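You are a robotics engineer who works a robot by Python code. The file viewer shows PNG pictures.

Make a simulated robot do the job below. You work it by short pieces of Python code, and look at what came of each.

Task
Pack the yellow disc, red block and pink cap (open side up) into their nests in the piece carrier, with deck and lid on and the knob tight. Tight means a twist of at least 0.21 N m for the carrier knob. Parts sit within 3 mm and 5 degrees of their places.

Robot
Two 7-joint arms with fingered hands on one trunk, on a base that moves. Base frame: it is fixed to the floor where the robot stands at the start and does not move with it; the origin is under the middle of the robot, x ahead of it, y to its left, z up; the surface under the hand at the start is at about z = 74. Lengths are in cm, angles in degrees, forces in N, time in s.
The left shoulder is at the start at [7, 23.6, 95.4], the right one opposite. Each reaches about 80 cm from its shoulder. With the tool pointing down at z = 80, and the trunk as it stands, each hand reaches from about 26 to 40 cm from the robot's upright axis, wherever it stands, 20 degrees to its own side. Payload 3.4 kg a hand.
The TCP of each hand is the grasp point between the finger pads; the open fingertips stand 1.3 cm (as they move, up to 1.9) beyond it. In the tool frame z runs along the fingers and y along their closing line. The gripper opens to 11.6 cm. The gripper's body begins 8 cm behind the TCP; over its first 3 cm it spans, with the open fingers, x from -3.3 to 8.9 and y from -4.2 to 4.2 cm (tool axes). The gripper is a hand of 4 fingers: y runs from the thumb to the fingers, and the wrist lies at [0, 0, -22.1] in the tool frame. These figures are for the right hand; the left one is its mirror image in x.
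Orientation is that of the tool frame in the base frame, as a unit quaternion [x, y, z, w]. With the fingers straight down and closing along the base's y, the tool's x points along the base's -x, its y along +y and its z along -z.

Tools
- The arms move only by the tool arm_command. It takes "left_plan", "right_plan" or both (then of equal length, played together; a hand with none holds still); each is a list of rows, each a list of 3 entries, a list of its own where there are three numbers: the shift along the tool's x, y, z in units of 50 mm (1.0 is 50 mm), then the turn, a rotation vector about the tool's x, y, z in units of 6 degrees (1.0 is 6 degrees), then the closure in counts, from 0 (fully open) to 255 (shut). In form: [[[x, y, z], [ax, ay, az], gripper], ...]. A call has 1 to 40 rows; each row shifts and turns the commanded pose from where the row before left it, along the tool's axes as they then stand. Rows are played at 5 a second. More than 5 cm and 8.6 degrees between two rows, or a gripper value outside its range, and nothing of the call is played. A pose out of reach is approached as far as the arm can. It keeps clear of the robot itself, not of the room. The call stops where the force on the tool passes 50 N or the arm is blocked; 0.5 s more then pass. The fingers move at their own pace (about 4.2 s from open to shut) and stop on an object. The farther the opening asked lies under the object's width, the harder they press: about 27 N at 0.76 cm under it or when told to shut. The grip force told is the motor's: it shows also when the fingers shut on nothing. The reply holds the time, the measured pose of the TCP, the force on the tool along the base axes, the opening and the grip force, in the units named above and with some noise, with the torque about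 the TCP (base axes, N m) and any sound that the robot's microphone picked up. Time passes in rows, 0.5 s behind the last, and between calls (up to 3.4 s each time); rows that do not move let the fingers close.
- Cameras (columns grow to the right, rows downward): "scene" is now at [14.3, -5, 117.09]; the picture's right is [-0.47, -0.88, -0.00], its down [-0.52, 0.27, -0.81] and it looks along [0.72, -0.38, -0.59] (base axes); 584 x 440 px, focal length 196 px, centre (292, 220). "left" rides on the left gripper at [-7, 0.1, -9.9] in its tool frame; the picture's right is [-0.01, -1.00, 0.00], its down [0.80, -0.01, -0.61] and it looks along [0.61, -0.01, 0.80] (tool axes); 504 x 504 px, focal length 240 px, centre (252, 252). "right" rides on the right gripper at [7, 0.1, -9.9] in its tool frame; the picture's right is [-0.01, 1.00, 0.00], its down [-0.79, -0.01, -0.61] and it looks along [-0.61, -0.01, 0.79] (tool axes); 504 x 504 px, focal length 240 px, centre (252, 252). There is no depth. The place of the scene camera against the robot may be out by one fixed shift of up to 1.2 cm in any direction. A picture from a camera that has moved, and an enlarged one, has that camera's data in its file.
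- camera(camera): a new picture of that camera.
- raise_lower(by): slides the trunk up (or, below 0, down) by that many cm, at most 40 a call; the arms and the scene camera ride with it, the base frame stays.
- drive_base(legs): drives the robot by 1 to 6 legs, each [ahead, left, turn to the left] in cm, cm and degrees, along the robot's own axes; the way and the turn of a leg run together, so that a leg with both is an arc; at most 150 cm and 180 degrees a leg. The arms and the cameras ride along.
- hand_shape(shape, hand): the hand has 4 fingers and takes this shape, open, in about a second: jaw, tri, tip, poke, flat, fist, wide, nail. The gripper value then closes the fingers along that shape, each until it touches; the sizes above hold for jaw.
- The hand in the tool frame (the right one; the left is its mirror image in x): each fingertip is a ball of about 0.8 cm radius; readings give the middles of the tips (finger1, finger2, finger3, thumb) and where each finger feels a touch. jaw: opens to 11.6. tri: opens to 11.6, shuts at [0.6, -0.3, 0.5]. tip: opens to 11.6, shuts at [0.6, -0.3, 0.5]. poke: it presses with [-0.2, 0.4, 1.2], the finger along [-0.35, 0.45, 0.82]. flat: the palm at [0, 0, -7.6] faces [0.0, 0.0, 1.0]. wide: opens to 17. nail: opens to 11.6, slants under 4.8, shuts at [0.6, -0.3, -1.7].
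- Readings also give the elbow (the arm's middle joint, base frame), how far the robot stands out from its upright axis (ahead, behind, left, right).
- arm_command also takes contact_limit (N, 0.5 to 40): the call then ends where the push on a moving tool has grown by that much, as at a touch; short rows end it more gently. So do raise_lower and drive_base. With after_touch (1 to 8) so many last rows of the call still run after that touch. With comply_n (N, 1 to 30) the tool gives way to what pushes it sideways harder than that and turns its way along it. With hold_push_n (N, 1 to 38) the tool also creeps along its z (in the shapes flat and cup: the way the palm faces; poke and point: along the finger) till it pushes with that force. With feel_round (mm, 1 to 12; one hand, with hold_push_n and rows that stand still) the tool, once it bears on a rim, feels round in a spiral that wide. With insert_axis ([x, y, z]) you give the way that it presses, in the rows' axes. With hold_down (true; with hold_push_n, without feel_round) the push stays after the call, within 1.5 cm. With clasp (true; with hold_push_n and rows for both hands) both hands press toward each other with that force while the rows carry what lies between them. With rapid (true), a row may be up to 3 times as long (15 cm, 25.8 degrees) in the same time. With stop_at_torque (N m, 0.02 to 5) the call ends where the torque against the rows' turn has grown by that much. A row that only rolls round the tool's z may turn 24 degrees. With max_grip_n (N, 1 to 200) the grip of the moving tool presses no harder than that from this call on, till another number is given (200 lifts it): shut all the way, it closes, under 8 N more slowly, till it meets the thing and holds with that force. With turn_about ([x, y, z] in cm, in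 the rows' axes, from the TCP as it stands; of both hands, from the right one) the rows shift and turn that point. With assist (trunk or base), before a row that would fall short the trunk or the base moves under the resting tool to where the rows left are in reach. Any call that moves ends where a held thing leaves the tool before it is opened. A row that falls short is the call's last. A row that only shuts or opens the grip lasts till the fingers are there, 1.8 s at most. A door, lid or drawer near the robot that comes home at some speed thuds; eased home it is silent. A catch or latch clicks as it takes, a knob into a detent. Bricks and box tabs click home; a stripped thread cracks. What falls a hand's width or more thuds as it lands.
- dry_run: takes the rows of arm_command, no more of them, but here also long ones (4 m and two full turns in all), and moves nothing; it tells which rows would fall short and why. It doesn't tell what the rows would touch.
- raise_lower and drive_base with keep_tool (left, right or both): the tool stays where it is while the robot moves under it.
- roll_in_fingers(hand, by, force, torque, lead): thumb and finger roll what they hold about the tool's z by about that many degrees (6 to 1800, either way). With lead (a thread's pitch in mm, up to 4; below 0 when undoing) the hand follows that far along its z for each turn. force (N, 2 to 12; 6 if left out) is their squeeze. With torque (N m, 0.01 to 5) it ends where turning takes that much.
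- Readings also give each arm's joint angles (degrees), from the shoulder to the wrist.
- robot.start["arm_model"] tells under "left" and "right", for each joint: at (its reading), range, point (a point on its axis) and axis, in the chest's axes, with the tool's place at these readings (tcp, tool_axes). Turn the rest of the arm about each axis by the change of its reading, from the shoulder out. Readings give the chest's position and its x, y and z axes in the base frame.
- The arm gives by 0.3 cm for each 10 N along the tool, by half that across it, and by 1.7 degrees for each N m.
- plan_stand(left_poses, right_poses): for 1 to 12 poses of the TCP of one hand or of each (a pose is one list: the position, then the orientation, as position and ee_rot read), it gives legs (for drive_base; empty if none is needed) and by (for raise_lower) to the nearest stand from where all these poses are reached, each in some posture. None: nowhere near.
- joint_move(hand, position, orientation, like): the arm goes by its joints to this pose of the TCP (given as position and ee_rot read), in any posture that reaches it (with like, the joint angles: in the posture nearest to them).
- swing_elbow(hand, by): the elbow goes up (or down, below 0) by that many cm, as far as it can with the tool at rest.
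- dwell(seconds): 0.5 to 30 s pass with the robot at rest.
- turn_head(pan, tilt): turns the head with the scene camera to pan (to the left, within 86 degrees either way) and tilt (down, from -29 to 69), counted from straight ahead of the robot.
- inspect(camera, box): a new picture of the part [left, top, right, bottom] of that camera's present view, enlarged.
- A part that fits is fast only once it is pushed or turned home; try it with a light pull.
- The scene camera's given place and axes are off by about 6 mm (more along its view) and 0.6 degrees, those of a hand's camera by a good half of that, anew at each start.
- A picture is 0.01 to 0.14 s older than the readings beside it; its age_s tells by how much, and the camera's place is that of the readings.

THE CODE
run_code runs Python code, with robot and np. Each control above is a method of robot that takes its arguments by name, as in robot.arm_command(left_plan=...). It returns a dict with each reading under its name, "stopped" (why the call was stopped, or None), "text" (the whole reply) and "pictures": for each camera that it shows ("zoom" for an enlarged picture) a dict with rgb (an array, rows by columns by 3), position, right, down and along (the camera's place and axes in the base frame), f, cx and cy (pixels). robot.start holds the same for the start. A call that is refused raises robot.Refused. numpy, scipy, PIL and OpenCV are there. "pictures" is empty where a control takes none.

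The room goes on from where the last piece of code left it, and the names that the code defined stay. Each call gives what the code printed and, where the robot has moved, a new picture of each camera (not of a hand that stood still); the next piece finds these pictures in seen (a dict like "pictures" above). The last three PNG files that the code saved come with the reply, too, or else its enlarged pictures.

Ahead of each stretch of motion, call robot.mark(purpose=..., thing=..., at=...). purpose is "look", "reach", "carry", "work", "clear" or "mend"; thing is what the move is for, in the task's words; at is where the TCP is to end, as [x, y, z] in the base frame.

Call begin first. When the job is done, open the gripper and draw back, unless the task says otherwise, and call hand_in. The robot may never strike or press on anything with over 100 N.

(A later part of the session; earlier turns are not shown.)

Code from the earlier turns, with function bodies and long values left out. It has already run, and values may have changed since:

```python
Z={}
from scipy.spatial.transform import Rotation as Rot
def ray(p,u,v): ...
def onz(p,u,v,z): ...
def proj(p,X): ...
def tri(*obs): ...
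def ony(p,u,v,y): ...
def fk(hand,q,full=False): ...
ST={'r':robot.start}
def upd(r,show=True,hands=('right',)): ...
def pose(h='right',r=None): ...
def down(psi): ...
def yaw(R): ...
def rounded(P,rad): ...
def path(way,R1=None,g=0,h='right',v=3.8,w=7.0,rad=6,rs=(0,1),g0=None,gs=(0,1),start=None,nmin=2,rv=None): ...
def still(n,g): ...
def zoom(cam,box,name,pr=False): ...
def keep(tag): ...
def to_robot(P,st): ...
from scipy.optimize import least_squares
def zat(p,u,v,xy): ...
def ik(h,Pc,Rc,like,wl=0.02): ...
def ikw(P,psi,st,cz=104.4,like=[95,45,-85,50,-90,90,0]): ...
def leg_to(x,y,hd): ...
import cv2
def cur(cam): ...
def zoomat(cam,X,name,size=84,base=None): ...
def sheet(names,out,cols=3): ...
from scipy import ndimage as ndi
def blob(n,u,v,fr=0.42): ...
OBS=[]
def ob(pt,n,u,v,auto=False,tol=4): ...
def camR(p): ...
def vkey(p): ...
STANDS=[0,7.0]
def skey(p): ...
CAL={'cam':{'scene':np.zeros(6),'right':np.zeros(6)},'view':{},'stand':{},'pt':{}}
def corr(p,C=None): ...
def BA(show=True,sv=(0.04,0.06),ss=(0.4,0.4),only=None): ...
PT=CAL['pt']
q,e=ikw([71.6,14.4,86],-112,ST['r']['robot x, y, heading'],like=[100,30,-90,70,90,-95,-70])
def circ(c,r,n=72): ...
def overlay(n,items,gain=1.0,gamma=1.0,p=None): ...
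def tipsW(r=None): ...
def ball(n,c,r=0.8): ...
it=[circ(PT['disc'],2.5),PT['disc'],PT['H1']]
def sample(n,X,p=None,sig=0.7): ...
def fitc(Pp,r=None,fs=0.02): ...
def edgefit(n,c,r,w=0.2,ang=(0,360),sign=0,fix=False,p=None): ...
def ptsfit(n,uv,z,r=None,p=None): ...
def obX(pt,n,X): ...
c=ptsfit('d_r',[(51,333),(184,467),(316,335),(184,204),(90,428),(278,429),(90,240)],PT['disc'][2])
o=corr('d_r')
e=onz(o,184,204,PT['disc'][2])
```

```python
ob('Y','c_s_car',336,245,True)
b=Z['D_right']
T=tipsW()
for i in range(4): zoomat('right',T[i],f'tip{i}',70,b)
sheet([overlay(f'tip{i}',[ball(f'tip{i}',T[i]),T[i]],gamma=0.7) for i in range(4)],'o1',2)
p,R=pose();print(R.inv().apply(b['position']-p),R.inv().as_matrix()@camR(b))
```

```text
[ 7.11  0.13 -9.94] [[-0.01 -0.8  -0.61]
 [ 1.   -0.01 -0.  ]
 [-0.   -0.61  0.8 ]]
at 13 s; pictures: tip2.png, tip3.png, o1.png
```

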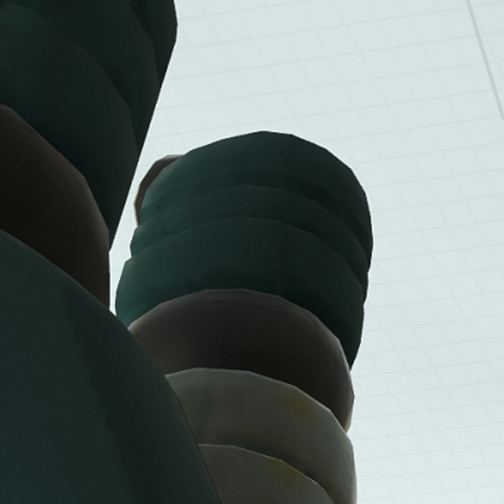

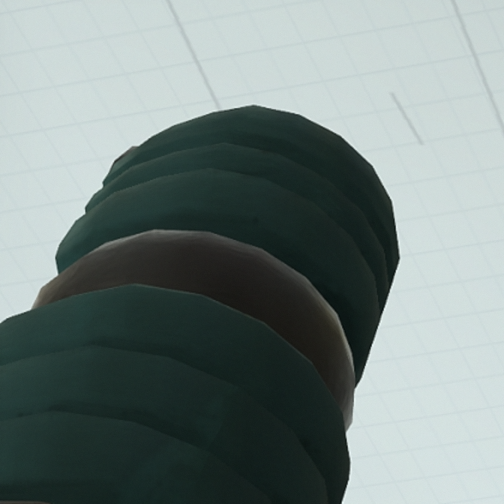

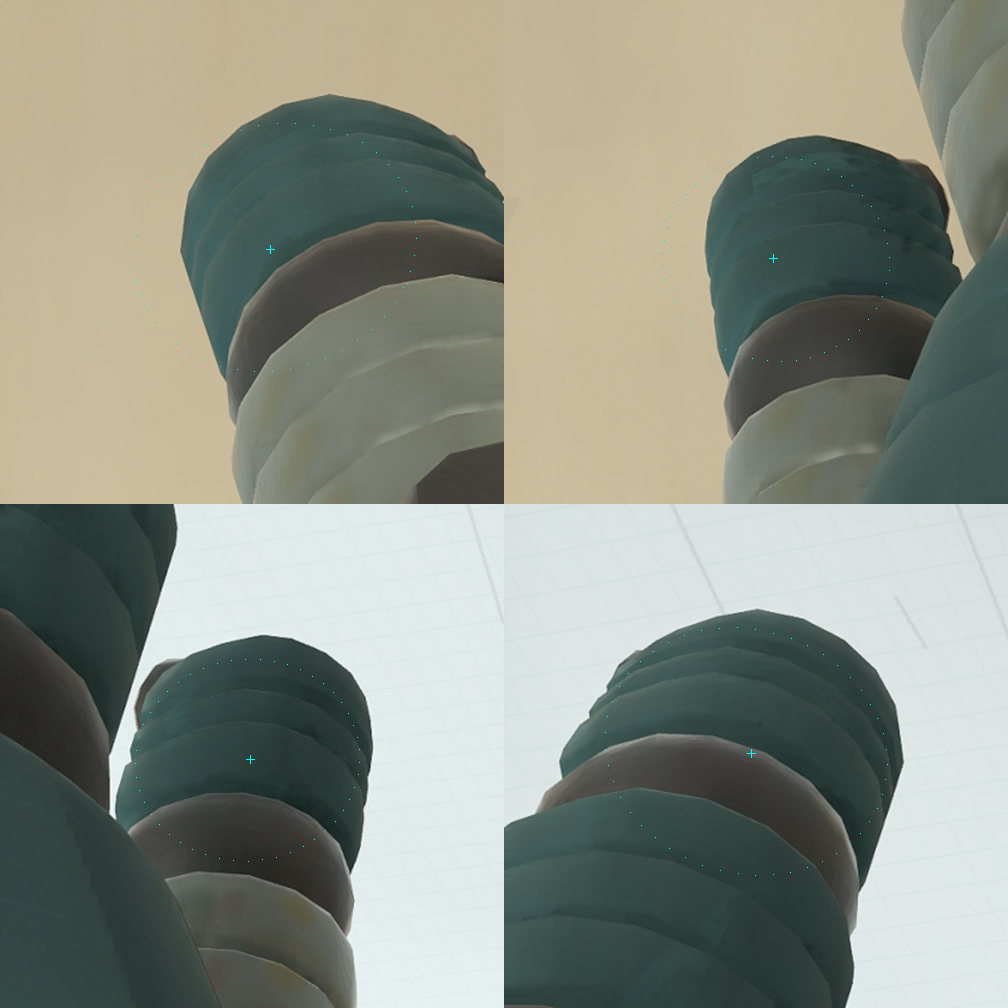

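```python
def mount():
    seenv={};
    for n,p in Z.items():
        if p.get('cam')=='right': seenv[vkey(p)]=p
    t=[];Rs=[]
    for p in seenv.values():
        P,R=pose('right',p['state']);t.append(R.inv().apply(p['position']-P));Rs.append(R.inv().as_matrix()@camR(p))
    return np.mean(t,0),Rot.from_matrix(np.array(Rs)).mean().as_matrix(),np.std(t,0)
MT,MR,sd=mount();print(MT,sd)
TIPS0=np.array(robot.start['right_fingertips'])
sil={0:[(181,250),(188,195),(207,163),(238,133),(278,110),(329,95),(380,103)],3:[(399,258),(392,205),(372,170),(342,141),(303,119),(254,105),(204,113)],
     1:[(201,250),(204,210),(216,178),(243,155),(276,140),(313,136),(350,143)],2:[(372,250),(369,210),(355,180),(330,155),(297,138),(263,131),(222,138)]}
SD={i:np.array([[(u-Z[f'tip{i}']['cx'])/Z[f'tip{i}']['f'],(v-Z[f'tip{i}']['cy'])/Z[f'tip{i}']['f'],1] for u,v in sil[i]]) for i in sil}
def tipd(e):
    o=MT+MR@e[:3];R=MR@Rot.from_rotvec(np.radians(e[3:])).as_matrix();out={}
    for i in SD:
        d=SD[i]@R.T;d/=np.linalg.norm(d,axis=1)[:,None];out[i]=np.linalg.norm(np.cross(d,TIPS0[i]-o),axis=1)
    return out
def tipres(e):
    D=tipd(e);return np.r_[(D[0]-D[3])/0.05,(D[1]-D[2])/0.05,((D[0]+D[3])/2-0.87)/0.2,((D[1]+D[2])/2-0.87)/0.2]
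print(tipd(CAL['cam']['right']))
s=least_squares(lambda e:np.r_[tipres(e),e/0.3],np.zeros(6));print(s.x,tipd(s.x))
EXTRA=[lambda c,P:tipres(c[1]),lambda c,P:np.array([P['H1'][2]-P['H2'][2],P['H3'][2]-P['H2'][2],P['Y'][2]-P['R'][2]])/0.02]
def BA(show=True,sv=(0.05,0.08),ss=(0.3,0.3),only=None):
    pts=sorted({o[0] for o in OBS if len({vkey(Z[k[1]]) for k in OBS if k[0]==o[0]})>1});O=[o for o in OBS if o[0] in pts]
    views=sorted({vkey(Z[o[1]]) for o in O});last=len(STANDS)-1
    stands=[s for s in range(last)]
    X0=[CAL['pt'].get(k) if k in CAL['pt'] else tri(*[(corr(o[1]),o[2],o[3]) for o in O if o[0]==k])[0] for k in pts]
    Rn=np.array([camR(Z[o[1]]) for o in O]);On=np.array([Z[o[1]]['position'] for o in O]);
    dn=np.array([[(o[2]-Z[o[1]]['cx'])/Z[o[1]]['f'],(o[3]-Z[o[1]]['cy'])/Z[o[1]]['f']] for o in O]);ff=np.array([min(Z[o[1]]['f'],1400) for o in O])
    ci=np.array([0 if Z[o[1]]['cam']=='scene' else 1 for o in O]);vi=np.array([views.index(vkey(Z[o[1]])) for o in O]);si=np.array([skey(Z[o[1]]) for o in O]);pi=np.array([pts.index(o[0]) for o in O])
    Cn=np.array([np.r_[Z[o[1]]['state']['robot x, y, heading'][:2],0] for o in O])
    nv,ns=len(views),len(stands)
    def un(x): return x[:12].reshape(2,6),x[12:12+6*nv].reshape(nv,6),np.vstack([x[12+6*nv:12+6*nv+3*ns].reshape(ns,3),np.zeros((1,3))]),x[12+6*nv+3*ns:].reshape(-1,3)
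    def f(x):
        c,v,s,X=un(x);e=c[ci]+v[vi]
        o=On+np.einsum('nij,nj->ni',Rn,e[:,:3]);R=Rn@Rot.from_rotvec(np.radians(e[:,3:])).as_matrix()
        Q=Rot.from_rotvec(np.radians(s[si,2])[:,None]*np.array([0,0,1.])).as_matrix()
        o=Cn+np.einsum('nij,nj->ni',Q,o-Cn)+np.c_[s[si,:2],np.zeros(len(O))];R=Q@R
        d=np.einsum('nji,nj->ni',R,X[pi]-o)
        res=(d[:,:2]/d[:,2:]-dn)*ff[:,None]/1.0;Pd=dict(zip(pts,X))
        return np.r_[res.ravel(),(c/np.array([[1,1,1,.5,.5,.5],[.3,.3,.4,.3,.3,.3]])).ravel(),(v/np.repeat(sv,3)).ravel(),(np.diff(s,axis=0)/np.array([ss[0],ss[0],ss[1]])).ravel(),np.concatenate([np.atleast_1d(E(c,Pd)) for E in EXTRA])]
    x0=np.r_[CAL['cam']['scene'],CAL['cam']['right'],np.ravel([CAL['view'].get(k,np.zeros(6)) for k in views]),np.ravel([CAL['stand'].get(k,np.zeros(3)) for k in stands]),np.ravel(X0)]
    sol=least_squares(f,x0,loss='soft_l1',f_scale=2.0,x_scale='jac',max_nfev=60)
    c,v,s,X=un(sol.x);sd=np.sqrt(np.diag(np.linalg.pinv(sol.jac.T@sol.jac)));sc,_,ss_,sX=un(sd)
    CAL['cam']={'scene':c[0],'right':c[1]};CAL['view']=dict(zip(views,v));CAL['stand']={k:s[k] for k in stands};CAL['pt'].update(dict(zip(pts,X)))
    res=sol.fun[:2*len(O)].reshape(-1,2)
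    if show:
        print('rms px',np.sqrt((res**2).mean()).round(2),'big',[(o[0],o[1],r.round(1).tolist()) for o,r in zip(O,res) if np.abs(r).max()>3])
        print('cam',c.round(2).tolist(),'sd',sc.round(2).tolist());print('stands',s.round(2).tolist());print('view rms',np.sqrt((v**2).mean(0)))
        for k,x,e in zip(pts,X,sX):
            if only is None or k in only: print(' ',k,x,e)
BA()
```

```text
[ 7.08  0.11 -9.94] [0.07 0.07 0.09]
{0: array([0.57, 0.64, 0.7 , 0.77, 0.86, 0.95, 0.99]), 3: array([0.86, 0.88, 0.88, 0.88, 0.88, 0.88, 0.84]), 1: array([0.54, 0.62, 0.74, 0.82, 0.9 , 0.97, 1.02]), 2: array([0.85, 0.89, 0.92, 0.93, 0.94, 0.95, 0.93])}
[-0.12  0.01  0.3  -0.03 -0.28 -0.02] {0: array([0.79, 0.82, 0.83, 0.84, 0.85, 0.88, 0.86]), 3: array([0.8 , 0.82, 0.82, 0.82, 0.83, 0.85, 0.82]), 1: array([0.75, 0.8 , 0.87, 0.89, 0.91, 0.91, 0.9 ]), 2: array([0.77, 0.81, 0.86, 0.89, 0.93, 0.95, 0.95])}
rms px 0.63 big [('b3', 's5', [-4.0, -0.9])]
cam [[-0.28, -1.13, -0.12, -0.07, 0.09, 0.22], [-0.09, 0.04, 0.3, 0.22, -0.37, -0.08]] sd [[0.16, 0.17, 0.14, 0.13, 0.13, 0.09], [0.03, 0.07, 0.17, 0.1, 0.12, 0.08]]
stands [[0.12, 0.04, 0.05], [0.0, 0.0, 0.0]]
view rms [0.02 0.01 0.03 0.05 0.04 0.02]
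  H1 [66.79 11.93 74.16] [0.08 0.13 0.22]
  H2 [62.39 -7.45 74.15] [0.09 0.1  0.22]
  H3 [ 58.   -26.72  74.14] [0.1  0.1  0.22]
  P [ 77.37 -39.71  74.53] [0.13 0.11 0.26]
  R [ 98.92 -43.55  75.72] [0.18 0.14 0.24]
  Y [ 98.2  -51.8   75.73] [0.18 0.15 0.24]
  b1 [76.81 -2.89 76.22] [0.1  0.12 0.23]
  b2 [75.82 -6.77 76.18] [0.1  0.11 0.23]
  b3 [72.03 -5.76 76.25] [0.1  0.11 0.23]
  b4 [73.08 -1.87 76.19] [0.09 0.12 0.23]
  cap [70.84  2.94 76.29] [0.09 0.12 0.22]
  dhole [ 65.93 -37.19  74.46] [0.12 0.1  0.22]
  disc [72.   14.33 75.81] [0.08 0.14 0.23]
  hub [ 73.29 -38.84  76.77] [0.12 0.1  0.21]
  knob [ 60.15 -33.3   75.71] [0.11 0.1  0.22]
  lhole [ 29.73 -75.09  74.5 ] [0.19 0.24 0.27]
  lhub [ 37.17 -76.48  75.65] [0.19 0.25 0.28]
  pin [ 99.58 -40.1   81.31] [0.17 0.13 0.23]
  stud [ 98.63 -47.57  83.29] [0.18 0.14 0.23]
at 13 s; pictures: none, as the robot has not moved
```

```python
def cnt(gap): return int(round(255*(1-gap/11.6)))
def go(rows,check=True,show=True,**kw):
    if check:
        d=robot.dry_run(right_plan=rows)
        if not d['text'].startswith('every row'):
            print('NOT PLAYED:',d['text']);raise RuntimeError('reach')
    r=robot.arm_command(right_plan=rows,**kw);upd(r,False)
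    if show: brief(r)
    return r
def brief(r):
    p,R=pose('right',r);z=R.as_matrix()[:,2]
    print('t',r['time'],'stop',r['stopped'],'p',p,'yaw %.1f'%yaw(R),'lean',np.degrees(z[:2]),'F',r['right_wrist_force'],'T',r['right_ft_torque'],'gap',r['right_finger_gap'],'grip',r['right_grasp_force'])
    print('   tips',r['right_fingertips'],'q',r['right_joint angles'],'chest',r['chest position'])
    for k,v in r.items():
        if k not in robot.start and not k.startswith('left'): print('   ',k,v)
robot.mark(purpose='reach',thing='yellow disc',at=[72.0,14.33,75.8])
r=go(path([[72.0,14.33,80],[72.0,14.33,76.3]],down(-112),cnt(5.6),g0=40,gs=(0,0.4),v=1.1))
```

```text
t 15.5 stop None p [71.91 14.33 76.36] yaw -111.9 lean [-0.03 -0.16] F [0.2, -0.3, -0.5] T [0.0, -0.02, 0.02] gap 5.52 grip 0.0
   tips [[1.84, 3.64, 0.49], [-1.87, 3.61, 0.48], [-1.89, -3.63, 0.45], [1.91, -3.6, 0.48]] q [83.0, 19.5, -90.9, 80.6, 84.0, -85.8, -65.7] chest [26.27, -7.51, 104.49]
    right joints allow a turn about the tool's z of [240.0, -100.0]
at 15 s; pictures: scene, right
```

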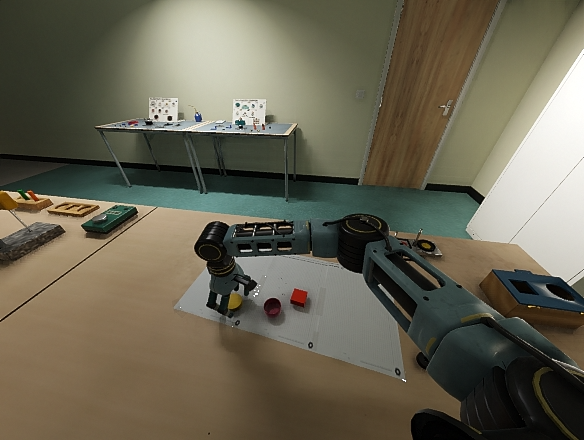

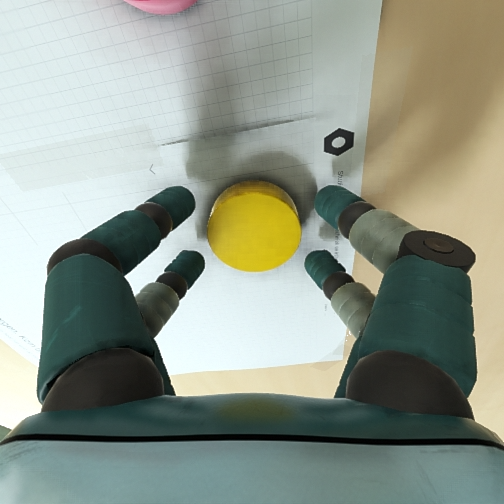

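```python
keep('E')
zoom('right',[195,118,365,288],'e_r')
c=edgefit('e_r',PT['disc'],2.42,w=0.25,ang=(-112+70,-112+290));print(c)
obX('disc','e_r',c[0]);ob('H1','e_r',*proj(corr('e_r'),PT['H1']),True,tol=20)
BA(only=['H1','disc','Y','R','cap'])
c=edgefit('e_r',PT['disc'],2.42,w=0.15,ang=(-112+70,-112+290));print(c)
sheet([overlay('e_r',[circ(c[0],c[1]),circ(np.r_[c[0][:2],PT['H1'][2]],c[1]),PT['H1']]+[ball('e_r',t) for t in tipsW()])],'o1')
```

```text
(array([72.04, 14.19, 75.81]), 2.387, 0.004)
rms px 0.62 big [('b3', 's5', [-4.0, -0.9])]
cam [[-0.39, -1.02, -0.1, -0.02, 0.16, 0.18], [-0.06, 0.05, 0.33, 0.22, -0.47, -0.11]] sd [[0.15, 0.15, 0.14, 0.12, 0.12, 0.09], [0.03, 0.07, 0.17, 0.1, 0.11, 0.07]]
stands [[0.04, 0.05, 0.03], [0.0, 0.0, 0.0]]
view rms [0.02 0.01 0.02 0.04 0.04 0.02]
  H1 [66.84 11.97 73.97] [0.06 0.11 0.18]
  R [ 99.02 -43.64  75.6 ] [0.16 0.12 0.22]
  Y [ 98.3  -51.92  75.62] [0.17 0.13 0.22]
  cap [70.9   2.97 76.11] [0.08 0.11 0.18]
  disc [72.07 14.38 75.59] [0.07 0.12 0.18]
(array([72.07, 14.37, 75.59]), 2.439, 0.004)
at 15 s; pictures: e_r.png, o1.png
```

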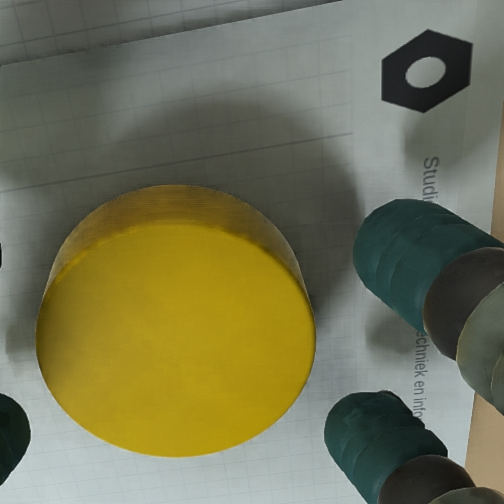

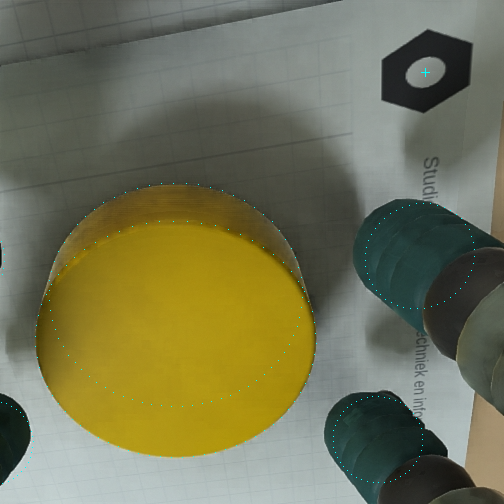

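```python
rows=path([[72.04,14.36,75.65]],down(-112),cnt(5.0),nmin=2)+still(5,cnt(2.6))
r=go(rows,max_grip_n=14)
keepn=lambda tag,r:[Z.__setitem__(tag+'_'+c,dict(p,cam=c,state=r)) for c,p in r['pictures'].items()]
print(r['pictures'].keys())
zoom('right',[170,160,335,325],'f_r')
```

```text
t 17.9 stop None p [71.96 14.43 75.65] yaw -111.9 lean [-0.03 -0.16] F [0.9, -0.7, 0.4] T [-0.02, -0.01, 0.01] gap 3.45 grip 14.1
   tips [[1.94, 2.4, 0.42], [-1.9, 2.19, 0.42], [-1.93, -2.28, 0.4], [1.9, -2.34, 0.35]] q [83.4, 19.2, -92.6, 80.1, 84.7, -84.2, -65.8] chest [26.27, -7.51, 104.45]
    right_mean force [-0.08, 0.05, 0.33]
    right_touch [[1.47, 1.95, 0.41], [-1.5, 1.79, 0.42], [-1.48, -1.91, 0.43], [1.54, -2.02, 0.44]]
    right joints allow a turn about the tool's z of [240.0, -100.0]
dict_keys([])
at 18 s; pictures: scene, right, f_r.png
```

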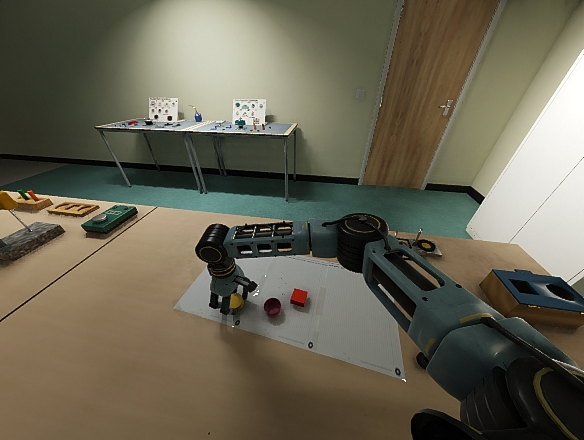

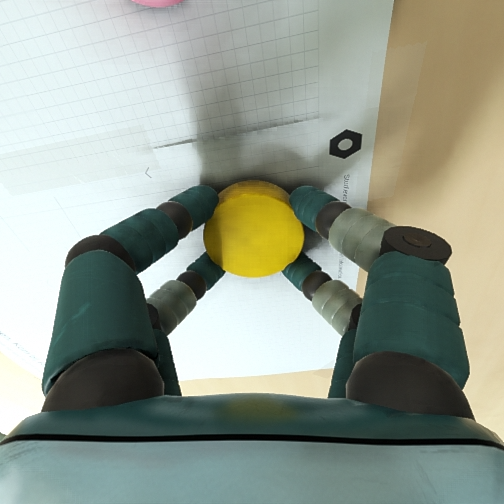

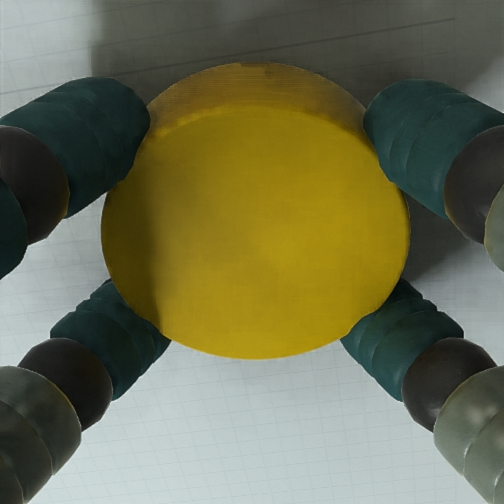

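```python
def tcp_of(n):
    p=Z[n] if isinstance(n,str) else n
    R=Rot.from_matrix(camR(p)@MR.T);return p['position']-R.apply(MT),R
def toolcam(n):
    p=dict(Z[n]);e=CAL['cam']['right'];R=MR@Rot.from_rotvec(np.radians(e[3:])).as_matrix()
    p.update(position=MT+MR@e[:3],right=R[:,0],down=R[:,1],along=R[:,2]);return p
print(tcp_of('f_r')[0],edgefit('f_r',[0,0,0.06],2.44,w=0.2,ang=(70,290),p=toolcam('f_r')))
e=[onz(corr('r7'),4,25,74),onz(corr('B_right'),504,90,74),onz('C_left',248,0,74),onz('c_l',350,455,74)];print(np.array(e),(e[1]-e[0])[0]/(e[1]-e[0])[1],(e[3]-e[2])[0]/(e[3]-e[2])[1])
G=cnt(2.6);s=ST['r']['robot x, y, heading'];sh=np.array([27.05-s[0],-24-s[1],0])
hov=np.array([98.0,-51.6,89])
robot.mark(purpose='carry',thing='yellow disc',at=[98.3,-51.9,77.4])
p,_=pose()
r=go(path([p+[0,0,11],hov-sh],down(-98),G,rad=8,rs=(0.15,1)))
if r['stopped'] is None:
    r=upd(robot.drive_base(legs=[leg_to(27.05,-24,s[2])]),False);brief(r);print(r['robot x, y, heading']);STANDS.append(r['time']-0.1)
```

```text
[72.12 14.46 75.42] (array([ 0.15, -0.04,  0.06]), 2.477, 0.007)
[[ 23.81 -80.03  74.  ]
 [ 32.87  -5.4   74.  ]
 [ 39.64  51.53  74.  ]
 [ 29.27 -34.3   74.  ]] 0.12135964753479005 0.12084537132120508
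t 23.5 stop None p [ 96.93 -35.34  88.65] yaw -98.2 lean [0.17 0.15] F [0.5, -0.4, -0.1] T [0.01, 0.02, 0.0] gap 3.43 grip 13.7
   tips [[1.87, 2.23, 0.43], [-1.9, 2.19, 0.42], [-1.93, -2.28, 0.4], [1.85, -2.47, 0.37]] q [92.7, 70.9, -79.9, 54.0, 83.3, -100.4, -158.3] chest [26.35, -7.66, 104.57]
    right_touch [[1.48, 2.0, 0.45], [-1.45, 1.81, 0.37], [-1.57, -1.9, 0.37], [1.6, -2.0, 0.32]]
    right joints allow a turn about the tool's z of [330.0, -10.0]
t 25.9 stop None p [ 97.84 -51.93  88.68] yaw -98.2 lean [0.1  0.24] F [0.1, 0.0, 0.1] T [-0.01, 0.02, 0.01] gap 3.43 grip 13.7
   tips [[1.87, 2.23, 0.43], [-1.9, 2.19, 0.42], [-1.93, -2.28, 0.4], [1.85, -2.47, 0.37]] q [92.7, 70.8, -79.8, 53.7, 83.4, -100.5, -158.4] chest [27.14, -24.16, 104.55]
    right_touch [[1.47, 1.93, 0.37], [-1.5, 1.86, 0.49], [-1.57, -1.97, 0.45], [1.55, -1.99, 0.4]]
[27.22, -24.14, 31.3]
at 26 s; pictures: scene, right, left
```

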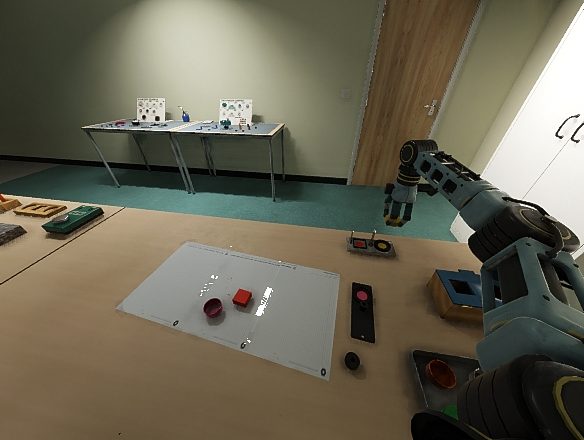

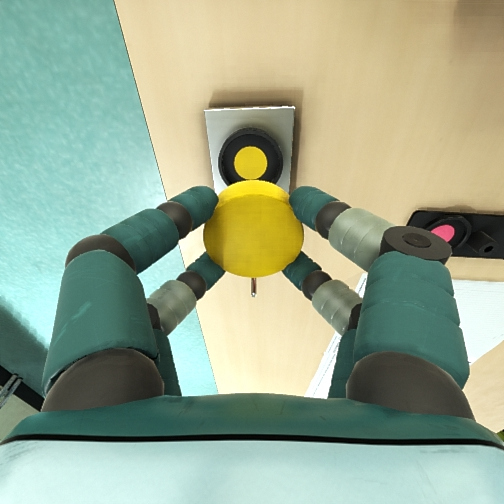

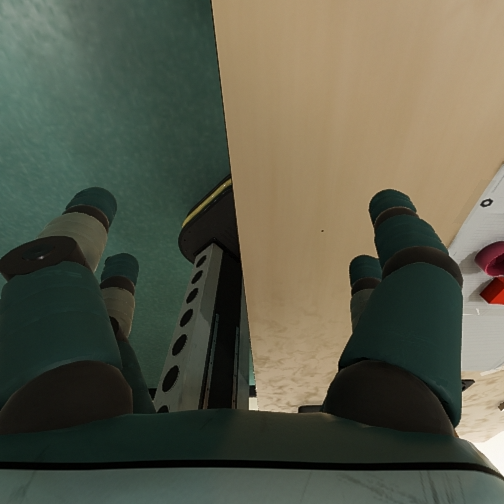

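```python
keep('G')
for i in range(3): print(tcp_of(cur('right'))[0])
zoom('right',[200,100,305,205],'g_r');zoom('right',[170,160,335,325],'g_r2');zoom('right',[404,180,504,280],'g_r3')
zoom('scene',[335,190,432,263],'g_s');zoom('scene',[165,275,275,358],'g_s2');zoom('scene',[280,278,415,380],'g_s3')
MT,MR,sd=mount();print(MT,sd)
al=[PT[k] for k in PT if k!='disc']
sheet([overlay(n,al,gamma=0.7) for n in ['g_r','g_r2','g_r3']],'o1');sheet([overlay(n,al,gamma=0.7) for n in ['g_s','g_s2','g_s3']],'o2')
```

```text
[ 97.95 -51.84  88.6 ]
[ 97.95 -51.84  88.6 ]
[ 97.95 -51.84  88.6 ]
[ 7.05  0.05 -9.88] [0.06 0.09 0.11]
at 26 s; pictures: g_s3.png, o1.png, o2.png
```

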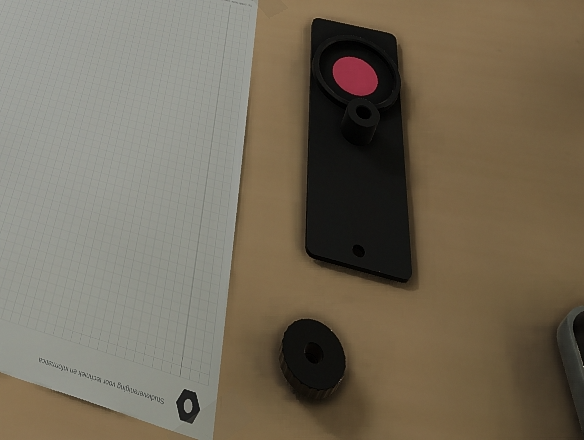

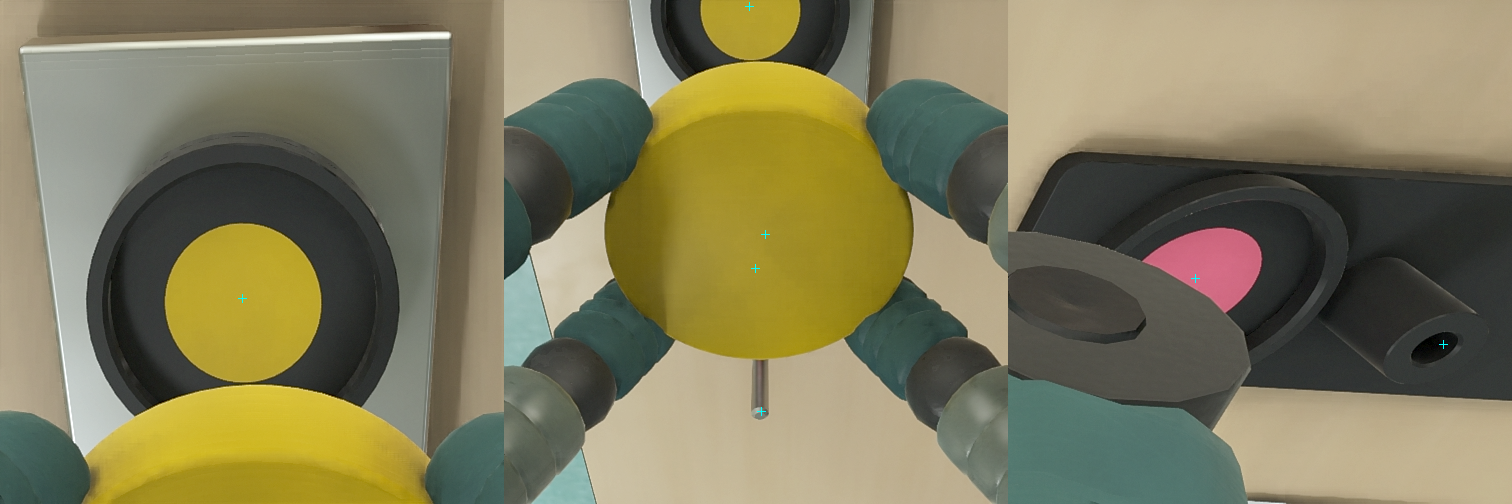

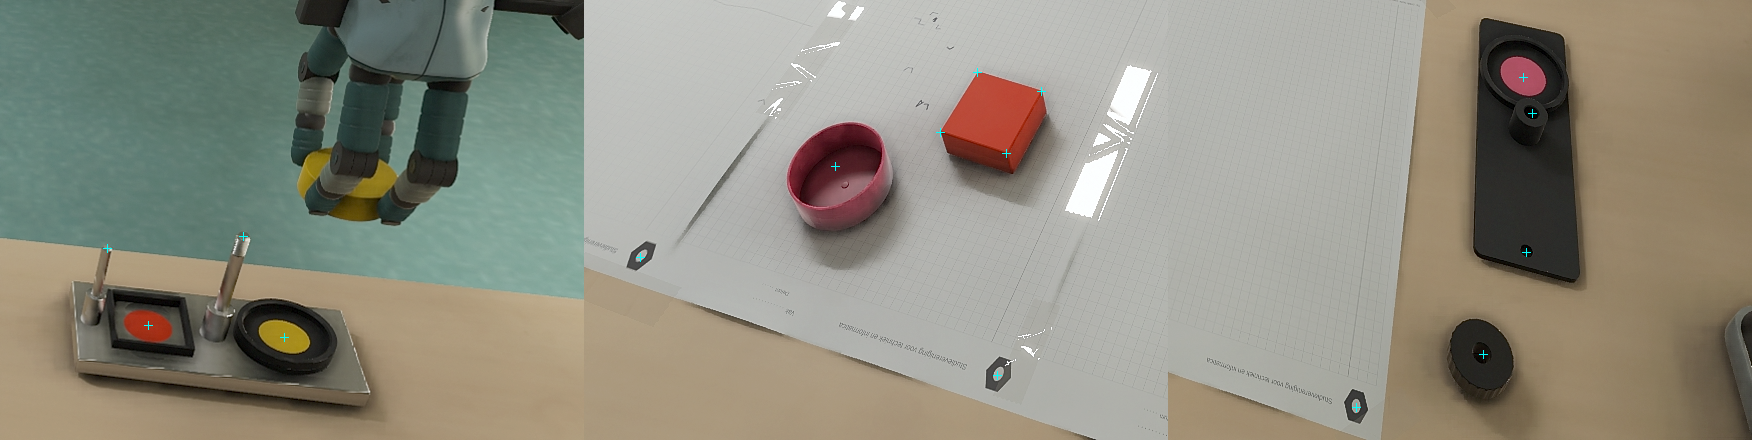

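```python
MT=np.array([7.03,0.07,-9.9])
def obmark(pt,n,r=1.47,ang=(0,360),w=0.3):
    c=edgefit(n,PT[pt],r,w=w,ang=ang);obX(pt,n,c[0]);return c
def obhex(pt,n): ob(pt,n,*proj(corr(n),PT[pt]),True,tol=20)
print(obmark('Y','g_r',w=0.15),obmark('Y','g_s'),obmark('R','g_s'),obmark('P','g_s3'))
ob('H1','g_s2',641-584,255,True);ob('H2','g_s2',999-584,374,True);ob('H3','g_s3',188,406,True)
for a in [('pin','g_r2',760-504,413),('hub','g_r3',1436-1008,349),('pin','g_s',107,250),('stud','g_s',243,238),('hub','g_s3',363.5,112),('dhole','g_s3',358.5,250.5),('knob','g_s3',314.5,352.5),
  ('b1','g_s2',980-584,71),('b2','g_s2',1045-584,91),('b3','g_s2',1009-584,152),('b4','g_s2',942-584,130),('cap','g_s2',837-584,165)]: ob(*a)
for pt,n in [('Y','c_r_car'),('R','c_r_car'),('P','c_r_deck')]: obmark(pt,n)
BA(ss=(0.15,0.15))
Y=PT['Y'];o=corr('g_r')
print('mark',edgefit('g_r',Y,1.47,w=0.1))
for h in (0.5,0.6,0.7):
    print(h,'inner top',ptsfit('g_r',[(103,300),(243,162),(383,297),(146,200),(339,200),(135,385),(352,385)],Y[2]+h),'outer top',ptsfit('g_r',[(87,300),(243,144),(399,297),(132,188),(353,188),(125,402),(362,400)],Y[2]+h))
tc=toolcam('g_r2');a=edgefit('g_r2',[0,0,0.0],2.44,w=0.2,ang=(70,290),p=tc);print('held top',a,'bottom',edgefit('g_r2',[0,0,1.6],a[1],w=0.25,ang=(-45,45),fix=True,p=tc))
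print(tcp_of('g_r')[0],tcp_of('f_r')[0],edgefit('f_r',PT['disc'],2.44,w=0.2,ang=(-112+70,-112+290)),edgefit('d_r',PT['disc'],2.44,w=0.2,ang=(-112+70,-112+290)))
print({k:v.round(2).tolist() for k,v in CAL['view'].items()})
```

```text
(array([ 98.31, -51.77,  75.62]), 1.51, 0.002) (array([ 98.38, -51.92,  75.62]), 1.51, 0.017) (array([ 98.93, -43.57,  75.6 ]), 1.485, 0.019) (array([ 77.53, -39.74,  74.4 ]), 1.508, 0.014)
rms px 0.62 big [('b3', 's5', [-3.8, -1.0])]
cam [[-0.34, -1.0, -0.17, -0.0, 0.12, 0.18], [-0.04, 0.03, 0.29, 0.24, -0.42, -0.13]] sd [[0.13, 0.14, 0.12, 0.11, 0.1, 0.08], [0.03, 0.07, 0.14, 0.09, 0.09, 0.07]]
stands [[0.21, 0.02, 0.02], [0.12, 0.0, -0.01], [0.0, 0.0, 0.0]]
view rms [0.02 0.02 0.03 0.04 0.04 0.02]
  H1 [66.9  11.94 74.02] [0.1  0.12 0.14]
  H2 [62.49 -7.46 74.01] [0.09 0.11 0.14]
  H3 [ 58.09 -26.74  74.01] [0.08 0.1  0.14]
  P [ 77.49 -39.74  74.47] [0.07 0.1  0.18]
  R [ 98.99 -43.59  75.69] [0.08 0.11 0.16]
  Y [ 98.28 -51.84  75.71] [0.06 0.1  0.16]
  b1 [76.93 -2.93 76.11] [0.09 0.12 0.16]
  b2 [75.94 -6.81 76.06] [0.09 0.11 0.16]
  b3 [72.15 -5.8  76.14] [0.09 0.12 0.16]
  b4 [73.21 -1.89 76.08] [0.09 0.12 0.15]
  cap [70.96  2.95 76.16] [0.09 0.12 0.15]
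  dhole [ 66.01 -37.23  74.39] [0.09 0.1  0.15]
  disc [72.13 14.35 75.65] [0.1  0.13 0.15]
  hub [ 73.38 -38.88  76.7 ] [0.07 0.09 0.14]
  knob [ 60.24 -33.34  75.63] [0.08 0.1  0.15]
  lhole [ 29.76 -75.23  74.42] [0.12 0.2  0.24]
  lhub [ 37.23 -76.61  75.58] [0.13 0.21 0.24]
  pin [ 99.71 -40.16  81.23] [0.07 0.1  0.15]
  stud [ 98.73 -47.63  83.25] [0.1  0.11 0.17]
mark (array([ 98.27, -51.84,  75.71]), 1.506, 0.002)
0.5 inner top (array([ 98.25, -51.93,  76.21]), 2.59157383565309, 0.004960771111312656) outer top (array([ 98.27, -51.88,  76.21]), 2.9359881177949707, 0.006457631667428743)
0.6 inner top (array([ 98.25, -51.96,  76.31]), 2.5798593069109117, 0.004975778527091634) outer top (array([ 98.26, -51.91,  76.31]), 2.9226641662951245, 0.006432679715913103)
0.7 inner top (array([ 98.24, -51.99,  76.41]), 2.568144863485608, 0.004990882889829962) outer top (array([ 98.25, -51.94,  76.41]), 2.9093407098578967, 0.006407908744580748)
held top (array([ 0.2 , -0.05,  0.  ]), 2.462, 0.007) bottom (array([ 0.17, -0.05,  1.6 ]), 2.462, 0.003)
[ 97.91 -51.9   88.64] [72.07 14.42 75.45] (array([72.11, 14.1 , 75.65]), 2.41, 0.007) (array([72.14, 14.35, 75.65]), 2.457, 0.003)
{('right', 0.0): [0.01, -0.01, -0.03, 0.11, 0.02, -0.02], ('right', 6.3): [0.03, 0.01, -0.01, -0.05, 0.05, 0.0], ('right', 8.6): [-0.04, -0.03, 0.07, -0.0, -0.1, 0.02], ('right', 12.6): [-0.03, -0.01, 0.04, -0.01, -0.03, -0.02], ('right', 15.5): [0.05, 0.03, -0.02, -0.01, 0.03, -0.0], ('right', 25.9): [-0.01, 0.0, -0.03, -0.0, 0.02, -0.02], ('scene', 0.0): [0.02, -0.01, 0.05, -0.03, 0.01, 0.04], ('scene', 6.3): [-0.0, -0.0, 0.0, 0.03, 0.01, -0.01], ('scene', 8.6): [-0.0, 0.02, -0.01, -0.03, -0.0, -0.01], ('scene', 12.6): [0.0, -0.0, -0.0, -0.0, 0.0, -0.01], ('scene', 25.9): [-0.02, -0.01, -0.03, 0.04, -0.01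, -0.01]}
at 26 s; pictures: none, as the robot has not moved
```

```python
def best():
    pc,Rc=tcp_of(cur('right'));pr,Rr=pose()
    return 0.7*pc+0.3*pr,Rot.concatenate([Rc,Rr]).mean(weights=[0.7,0.3])
r=go(path([[98.23,-51.74,84],[98.23,-51.74,78.4]],down(-98),G,start=best(),v=1.8))
zoom('right',[180,140,330,290],'h_r');zoom('scene',[335,195,432,268],'h_s')
p,R=best();print(p,tcp_of('h_r')[0])
Y=PT['Y'];it=[circ(Y+[0,0,.55],2.59),circ(Y+[0,0,.55],2.93),circ(p+R.apply([0.1,-0.05,1.6]),2.46)]
sheet([overlay('h_r',[],gamma=0.55),overlay('h_r',it,gamma=0.55),overlay('h_s',it,gamma=0.7)],'o1')
```

```text
t 28.6 stop None p [ 98.23 -51.58  78.39] yaw -98.2 lean [ 0.08 -0.09] F [-0.3, -0.1, -0.5] T [0.01, 0.01, 0.02] gap 3.46 grip 13.8
   tips [[1.87, 2.23, 0.43], [-1.9, 2.19, 0.42], [-1.93, -2.28, 0.4], [1.85, -2.47, 0.37]] q [78.5, 70.5, -80.7, 53.3, 87.8, -86.4, -158.2] chest [27.14, -24.15, 104.55]
    right_touch [[1.55, 1.92, 0.44], [-1.46, 1.81, 0.36], [-1.48, -1.89, 0.37], [1.61, -2.02, 0.36]]
    right joints allow a turn about the tool's z of [330.0, -10.0]
[ 98.32 -51.73  78.34] [ 98.36 -51.8   78.31]
at 29 s; pictures: scene, right, h_r.png, h_s.png, o1.png
```

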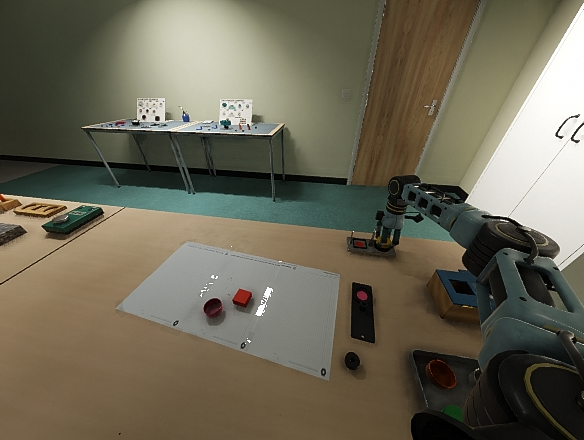

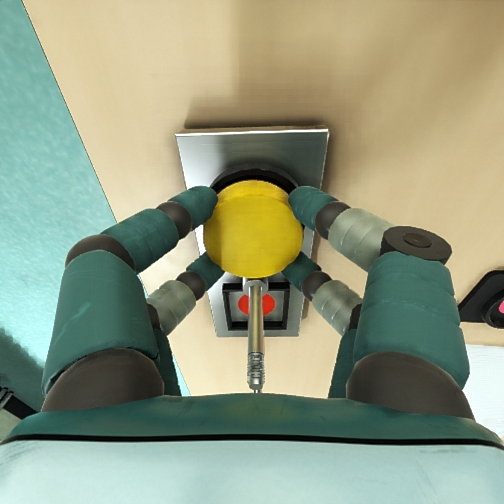

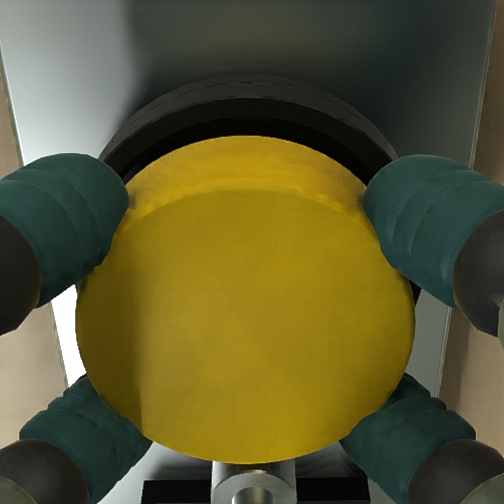

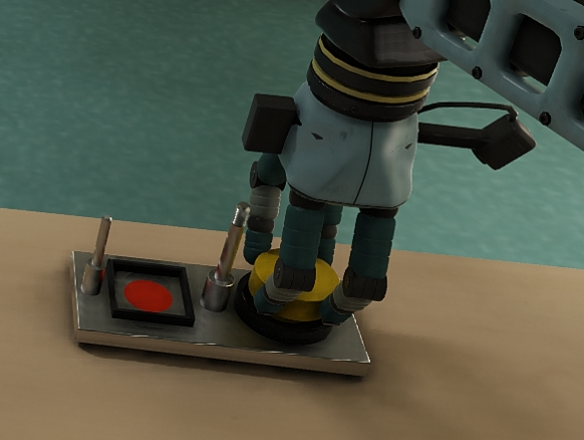

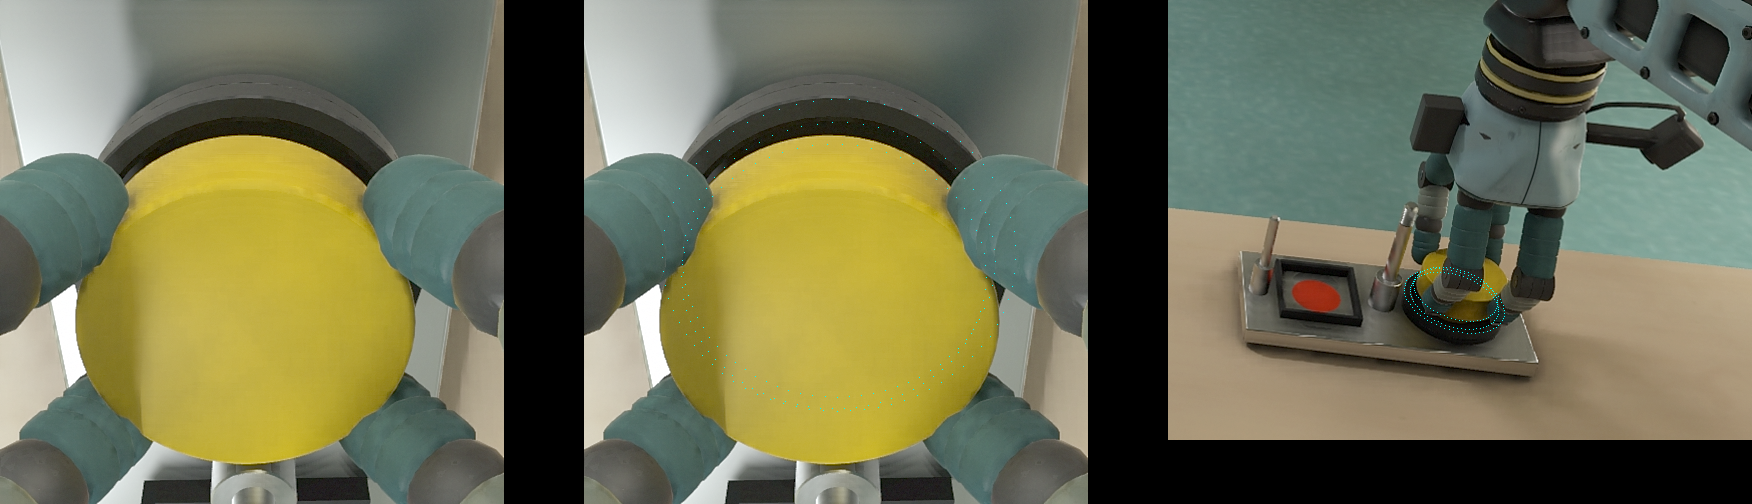

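```python
keep('H')
tc=toolcam('h_r')
for zr in (2.0,2.1,2.2):
    print(zr,'inner',ptsfit('h_r',[(245,117),(180,130),(131,165),(310,130),(362,166)],zr,2.59,tc),'outer',ptsfit('h_r',[(245,96),(170,113),(106,166),(320,112),(387,162),(76,290),(420,288)],zr,2.93,tc))
for zb,rr in ((1.6,2.46),(1.8,2.5)): print('disc',edgefit('h_r',[0.1,0,zb],rr,w=0.2,ang=(-45,45),fix=True,p=tc),edgefit('h_r',[0.1,0,zb-1.6],rr,w=0.2,ang=(70,290),p=tc))
print(edgefit('c_r_parts',PT['disc'],2.46,w=0.2,ang=(10,180)),edgefit('c_s_parts',PT['disc'],2.46,w=0.2,ang=(-50,120)),edgefit('e_r',PT['disc'],2.46,w=0.2,ang=(-42,178)))
zoom('right',[205,260,310,365],'h_r2');zoom('right',[165,110,340,285],'h_r3')
sheet([overlay('h_r2',[circ(PT['R'],1.5)],gamma=0.6),overlay('h_r3',[],gamma=0.7)],'o1')
```

```text
2.0 inner (array([ 0.15, -0.07,  2.  ]), 2.59, 0.015948870350452893) outer (array([ 0.1 , -0.05,  2.  ]), 2.93, 0.02993715681803133)
2.1 inner (array([ 0.11, -0.07,  2.1 ]), 2.59, 0.014064644255406655) outer (array([ 0.07, -0.04,  2.1 ]), 2.93, 0.012953411314903462)
2.2 inner (array([ 0.08, -0.07,  2.2 ]), 2.59, 0.012031899026473614) outer (array([ 0.03, -0.05,  2.2 ]), 2.93, 0.024937633954384975)
disc (array([ 0.17, -0.07,  1.6 ]), 2.46, 0.004) (array([ 0.17, -0.07,  0.  ]), 2.464, 0.005)
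disc (array([ 0.05, -0.08,  1.8 ]), 2.5, 0.004) (array([ 0.03, -0.07,  0.2 ]), 2.515, 0.006)
(array([72.18, 14.4 , 75.65]), 2.442, 0.013) (array([72.14, 14.34, 75.65]), 2.456, 0.011) (array([72.13, 14.34, 75.65]), 2.435, 0.003)
at 29 s; pictures: h_r2.png, h_r3.png, o1.png
```

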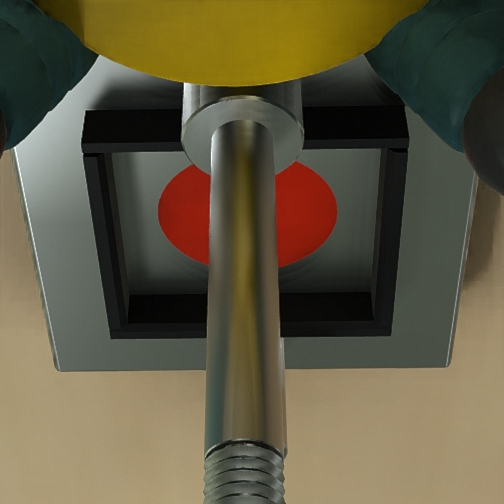

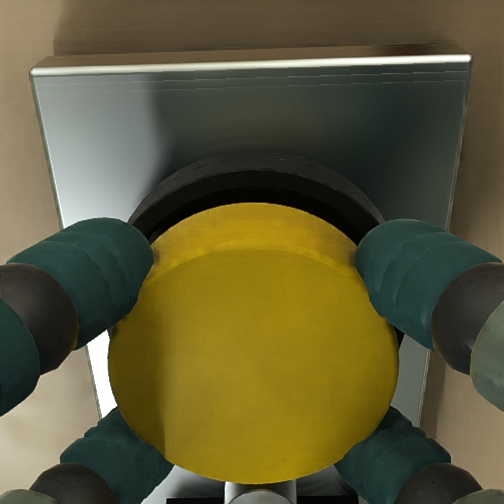

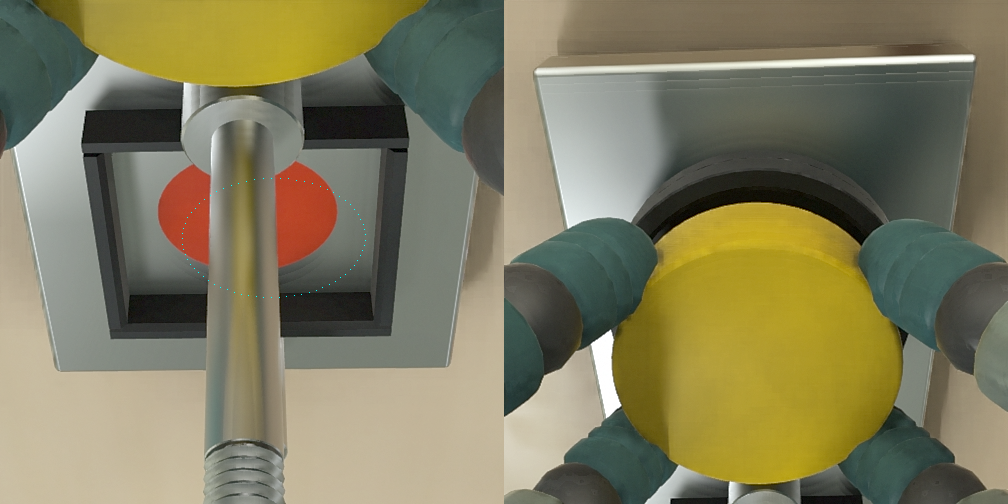

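```python
EXTRA[1]=lambda c,P:np.array([P['H1'][2]-P['H2'][2],P['H3'][2]-P['H2'][2]])/0.02
c=ptsfit('h_r2',[(158,212),(337,211),(197,163),(296,162),(205,265),(282,267)],75.3);print(c);obX('R','h_r2',c[0])
BA(ss=(0.15,0.15))
print('marks',edgefit('g_r',PT['Y'],1.5,w=0.1),ptsfit('h_r2',[(158,212),(337,211),(197,163),(296,162),(205,265),(282,267)],PT['R'][2]),edgefit('c_r_car',PT['R'],1.5,w=0.15))
Y=PT['Y']
for h in (0.4,0.5,0.6):
    print(h,'inner top',ptsfit('g_r',[(103,300),(243,162),(383,297),(146,200),(339,200),(135,385),(352,385)],Y[2]+h),'outer top',ptsfit('g_r',[(87,300),(243,144),(399,297),(132,188),(353,188),(125,402),(362,400)],Y[2]+h))
print(edgefit('d_r',PT['disc'],2.46,w=0.2,ang=(-42,178)),edgefit('e_r',PT['disc'],2.46,w=0.2,ang=(-42,178)))
tc=toolcam('h_r')
for zr in (2.0,2.1,2.2):
    print(zr,'inner',ptsfit('h_r',[(245,117),(180,130),(131,165),(310,130),(362,166)],zr,2.59,tc),'outer',ptsfit('h_r',[(245,96),(170,113),(106,166),(320,112),(387,162),(76,290),(420,288)],zr,None,tc))
for zb,rr in ((1.6,2.46),): print('disc',edgefit('h_r',[0.1,0,zb],rr,w=0.2,ang=(-45,45),fix=True,p=tc),edgefit('h_r',[0.1,0,zb-1.6],rr,w=0.2,ang=(70,290),p=tc))
```

```text
(array([ 99.39, -43.82,  75.3 ]), 1.4851099571632322, 0.0018986366771250873)
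rms px 0.56 big [('b3', 's5', [-3.8, -1.0])]
cam [[-0.36, -0.98, -0.17, 0.0, 0.12, 0.16], [-0.04, 0.03, 0.31, 0.23, -0.44, -0.16]] sd [[0.13, 0.14, 0.12, 0.1, 0.1, 0.08], [0.03, 0.07, 0.14, 0.09, 0.09, 0.06]]
stands [[0.18, 0.01, 0.01], [0.13, -0.0, -0.01], [0.0, 0.0, 0.0]]
view rms [0.02 0.01 0.03 0.03 0.04 0.02]
  H1 [66.92 11.95 73.95] [0.1  0.12 0.14]
  H2 [62.51 -7.45 73.95] [0.08 0.11 0.14]
  H3 [ 58.11 -26.75  73.95] [0.07 0.1  0.14]
  P [ 77.53 -39.76  74.41] [0.06 0.1  0.17]
  R [ 99.37 -43.74  75.26] [0.05 0.1  0.15]
  Y [ 98.29 -51.85  75.74] [0.06 0.1  0.15]
  b1 [76.97 -2.92 76.05] [0.09 0.12 0.15]
  b2 [75.97 -6.81 76.  ] [0.08 0.11 0.15]
  b3 [72.17 -5.79 76.08] [0.09 0.11 0.15]
  b4 [73.23 -1.88 76.02] [0.09 0.12 0.15]
  cap [70.99  2.96 76.1 ] [0.09 0.12 0.15]
  dhole [ 66.03 -37.25  74.35] [0.08 0.1  0.15]
  disc [72.16 14.38 75.58] [0.1  0.13 0.15]
  hub [ 73.41 -38.9   76.67] [0.06 0.09 0.14]
  knob [ 60.26 -33.35  75.59] [0.08 0.1  0.15]
  lhole [ 29.75 -75.26  74.42] [0.11 0.2  0.24]
  lhub [ 37.21 -76.64  75.58] [0.12 0.21 0.24]
  pin [ 99.74 -40.17  81.21] [0.06 0.1  0.15]
  stud [ 98.82 -47.67  83.18] [0.09 0.11 0.16]
marks (array([ 98.29, -51.85,  75.74]), 1.503, 0.002) (array([ 99.38, -43.74,  75.26]), 1.4905797963282403, 0.002243473150144948) (array([ 99.35, -43.73,  75.26]), 1.492, 0.01)
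0.4 inner top (array([ 98.28, -51.91,  76.14]), 2.5975852878994012, 0.005246183081703659) outer top (array([ 98.29, -51.86,  76.14]), 2.943194928325321, 0.006536438979947157)
0.5 inner top (array([ 98.27, -51.94,  76.24]), 2.585870867392175, 0.00525996063860612) outer top (array([ 98.28, -51.89,  76.24]), 2.9298652379333547, 0.006509974939848728)
0.6 inner top (array([ 98.27, -51.97,  76.34]), 2.5741565316990593, 0.005273835959340278) outer top (array([ 98.28, -51.92,  76.34]), 2.9165360208951556, 0.006483692086858284)
(array([72.17, 14.38, 75.58]), 2.465, 0.004) (array([72.16, 14.37, 75.58]), 2.445, 0.003)
2.0 inner (array([ 0.14, -0.07,  2.  ]), 2.59, 0.01619002716656537) outer (array([ 0.12, -0.04,  2.  ]), 2.9034370746823495, 0.007490970885377646)
2.1 inner (array([ 0.1 , -0.07,  2.1 ]), 2.59, 0.014321588463104273) outer (array([ 0.06, -0.04,  2.1 ]), 2.928342578279963, 0.007522441469890673)
2.2 inner (array([ 0.07, -0.07,  2.2 ]), 2.59, 0.01230988058159177) outer (array([ 0.  , -0.04,  2.2 ]), 2.9532480189930976, 0.00755422951405027)
disc (array([ 0.16, -0.07,  1.6 ]), 2.46, 0.004) (array([ 0.16, -0.07,  0.  ]), 2.461, 0.006)
at 29 s; pictures: none, as the robot has not moved
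```

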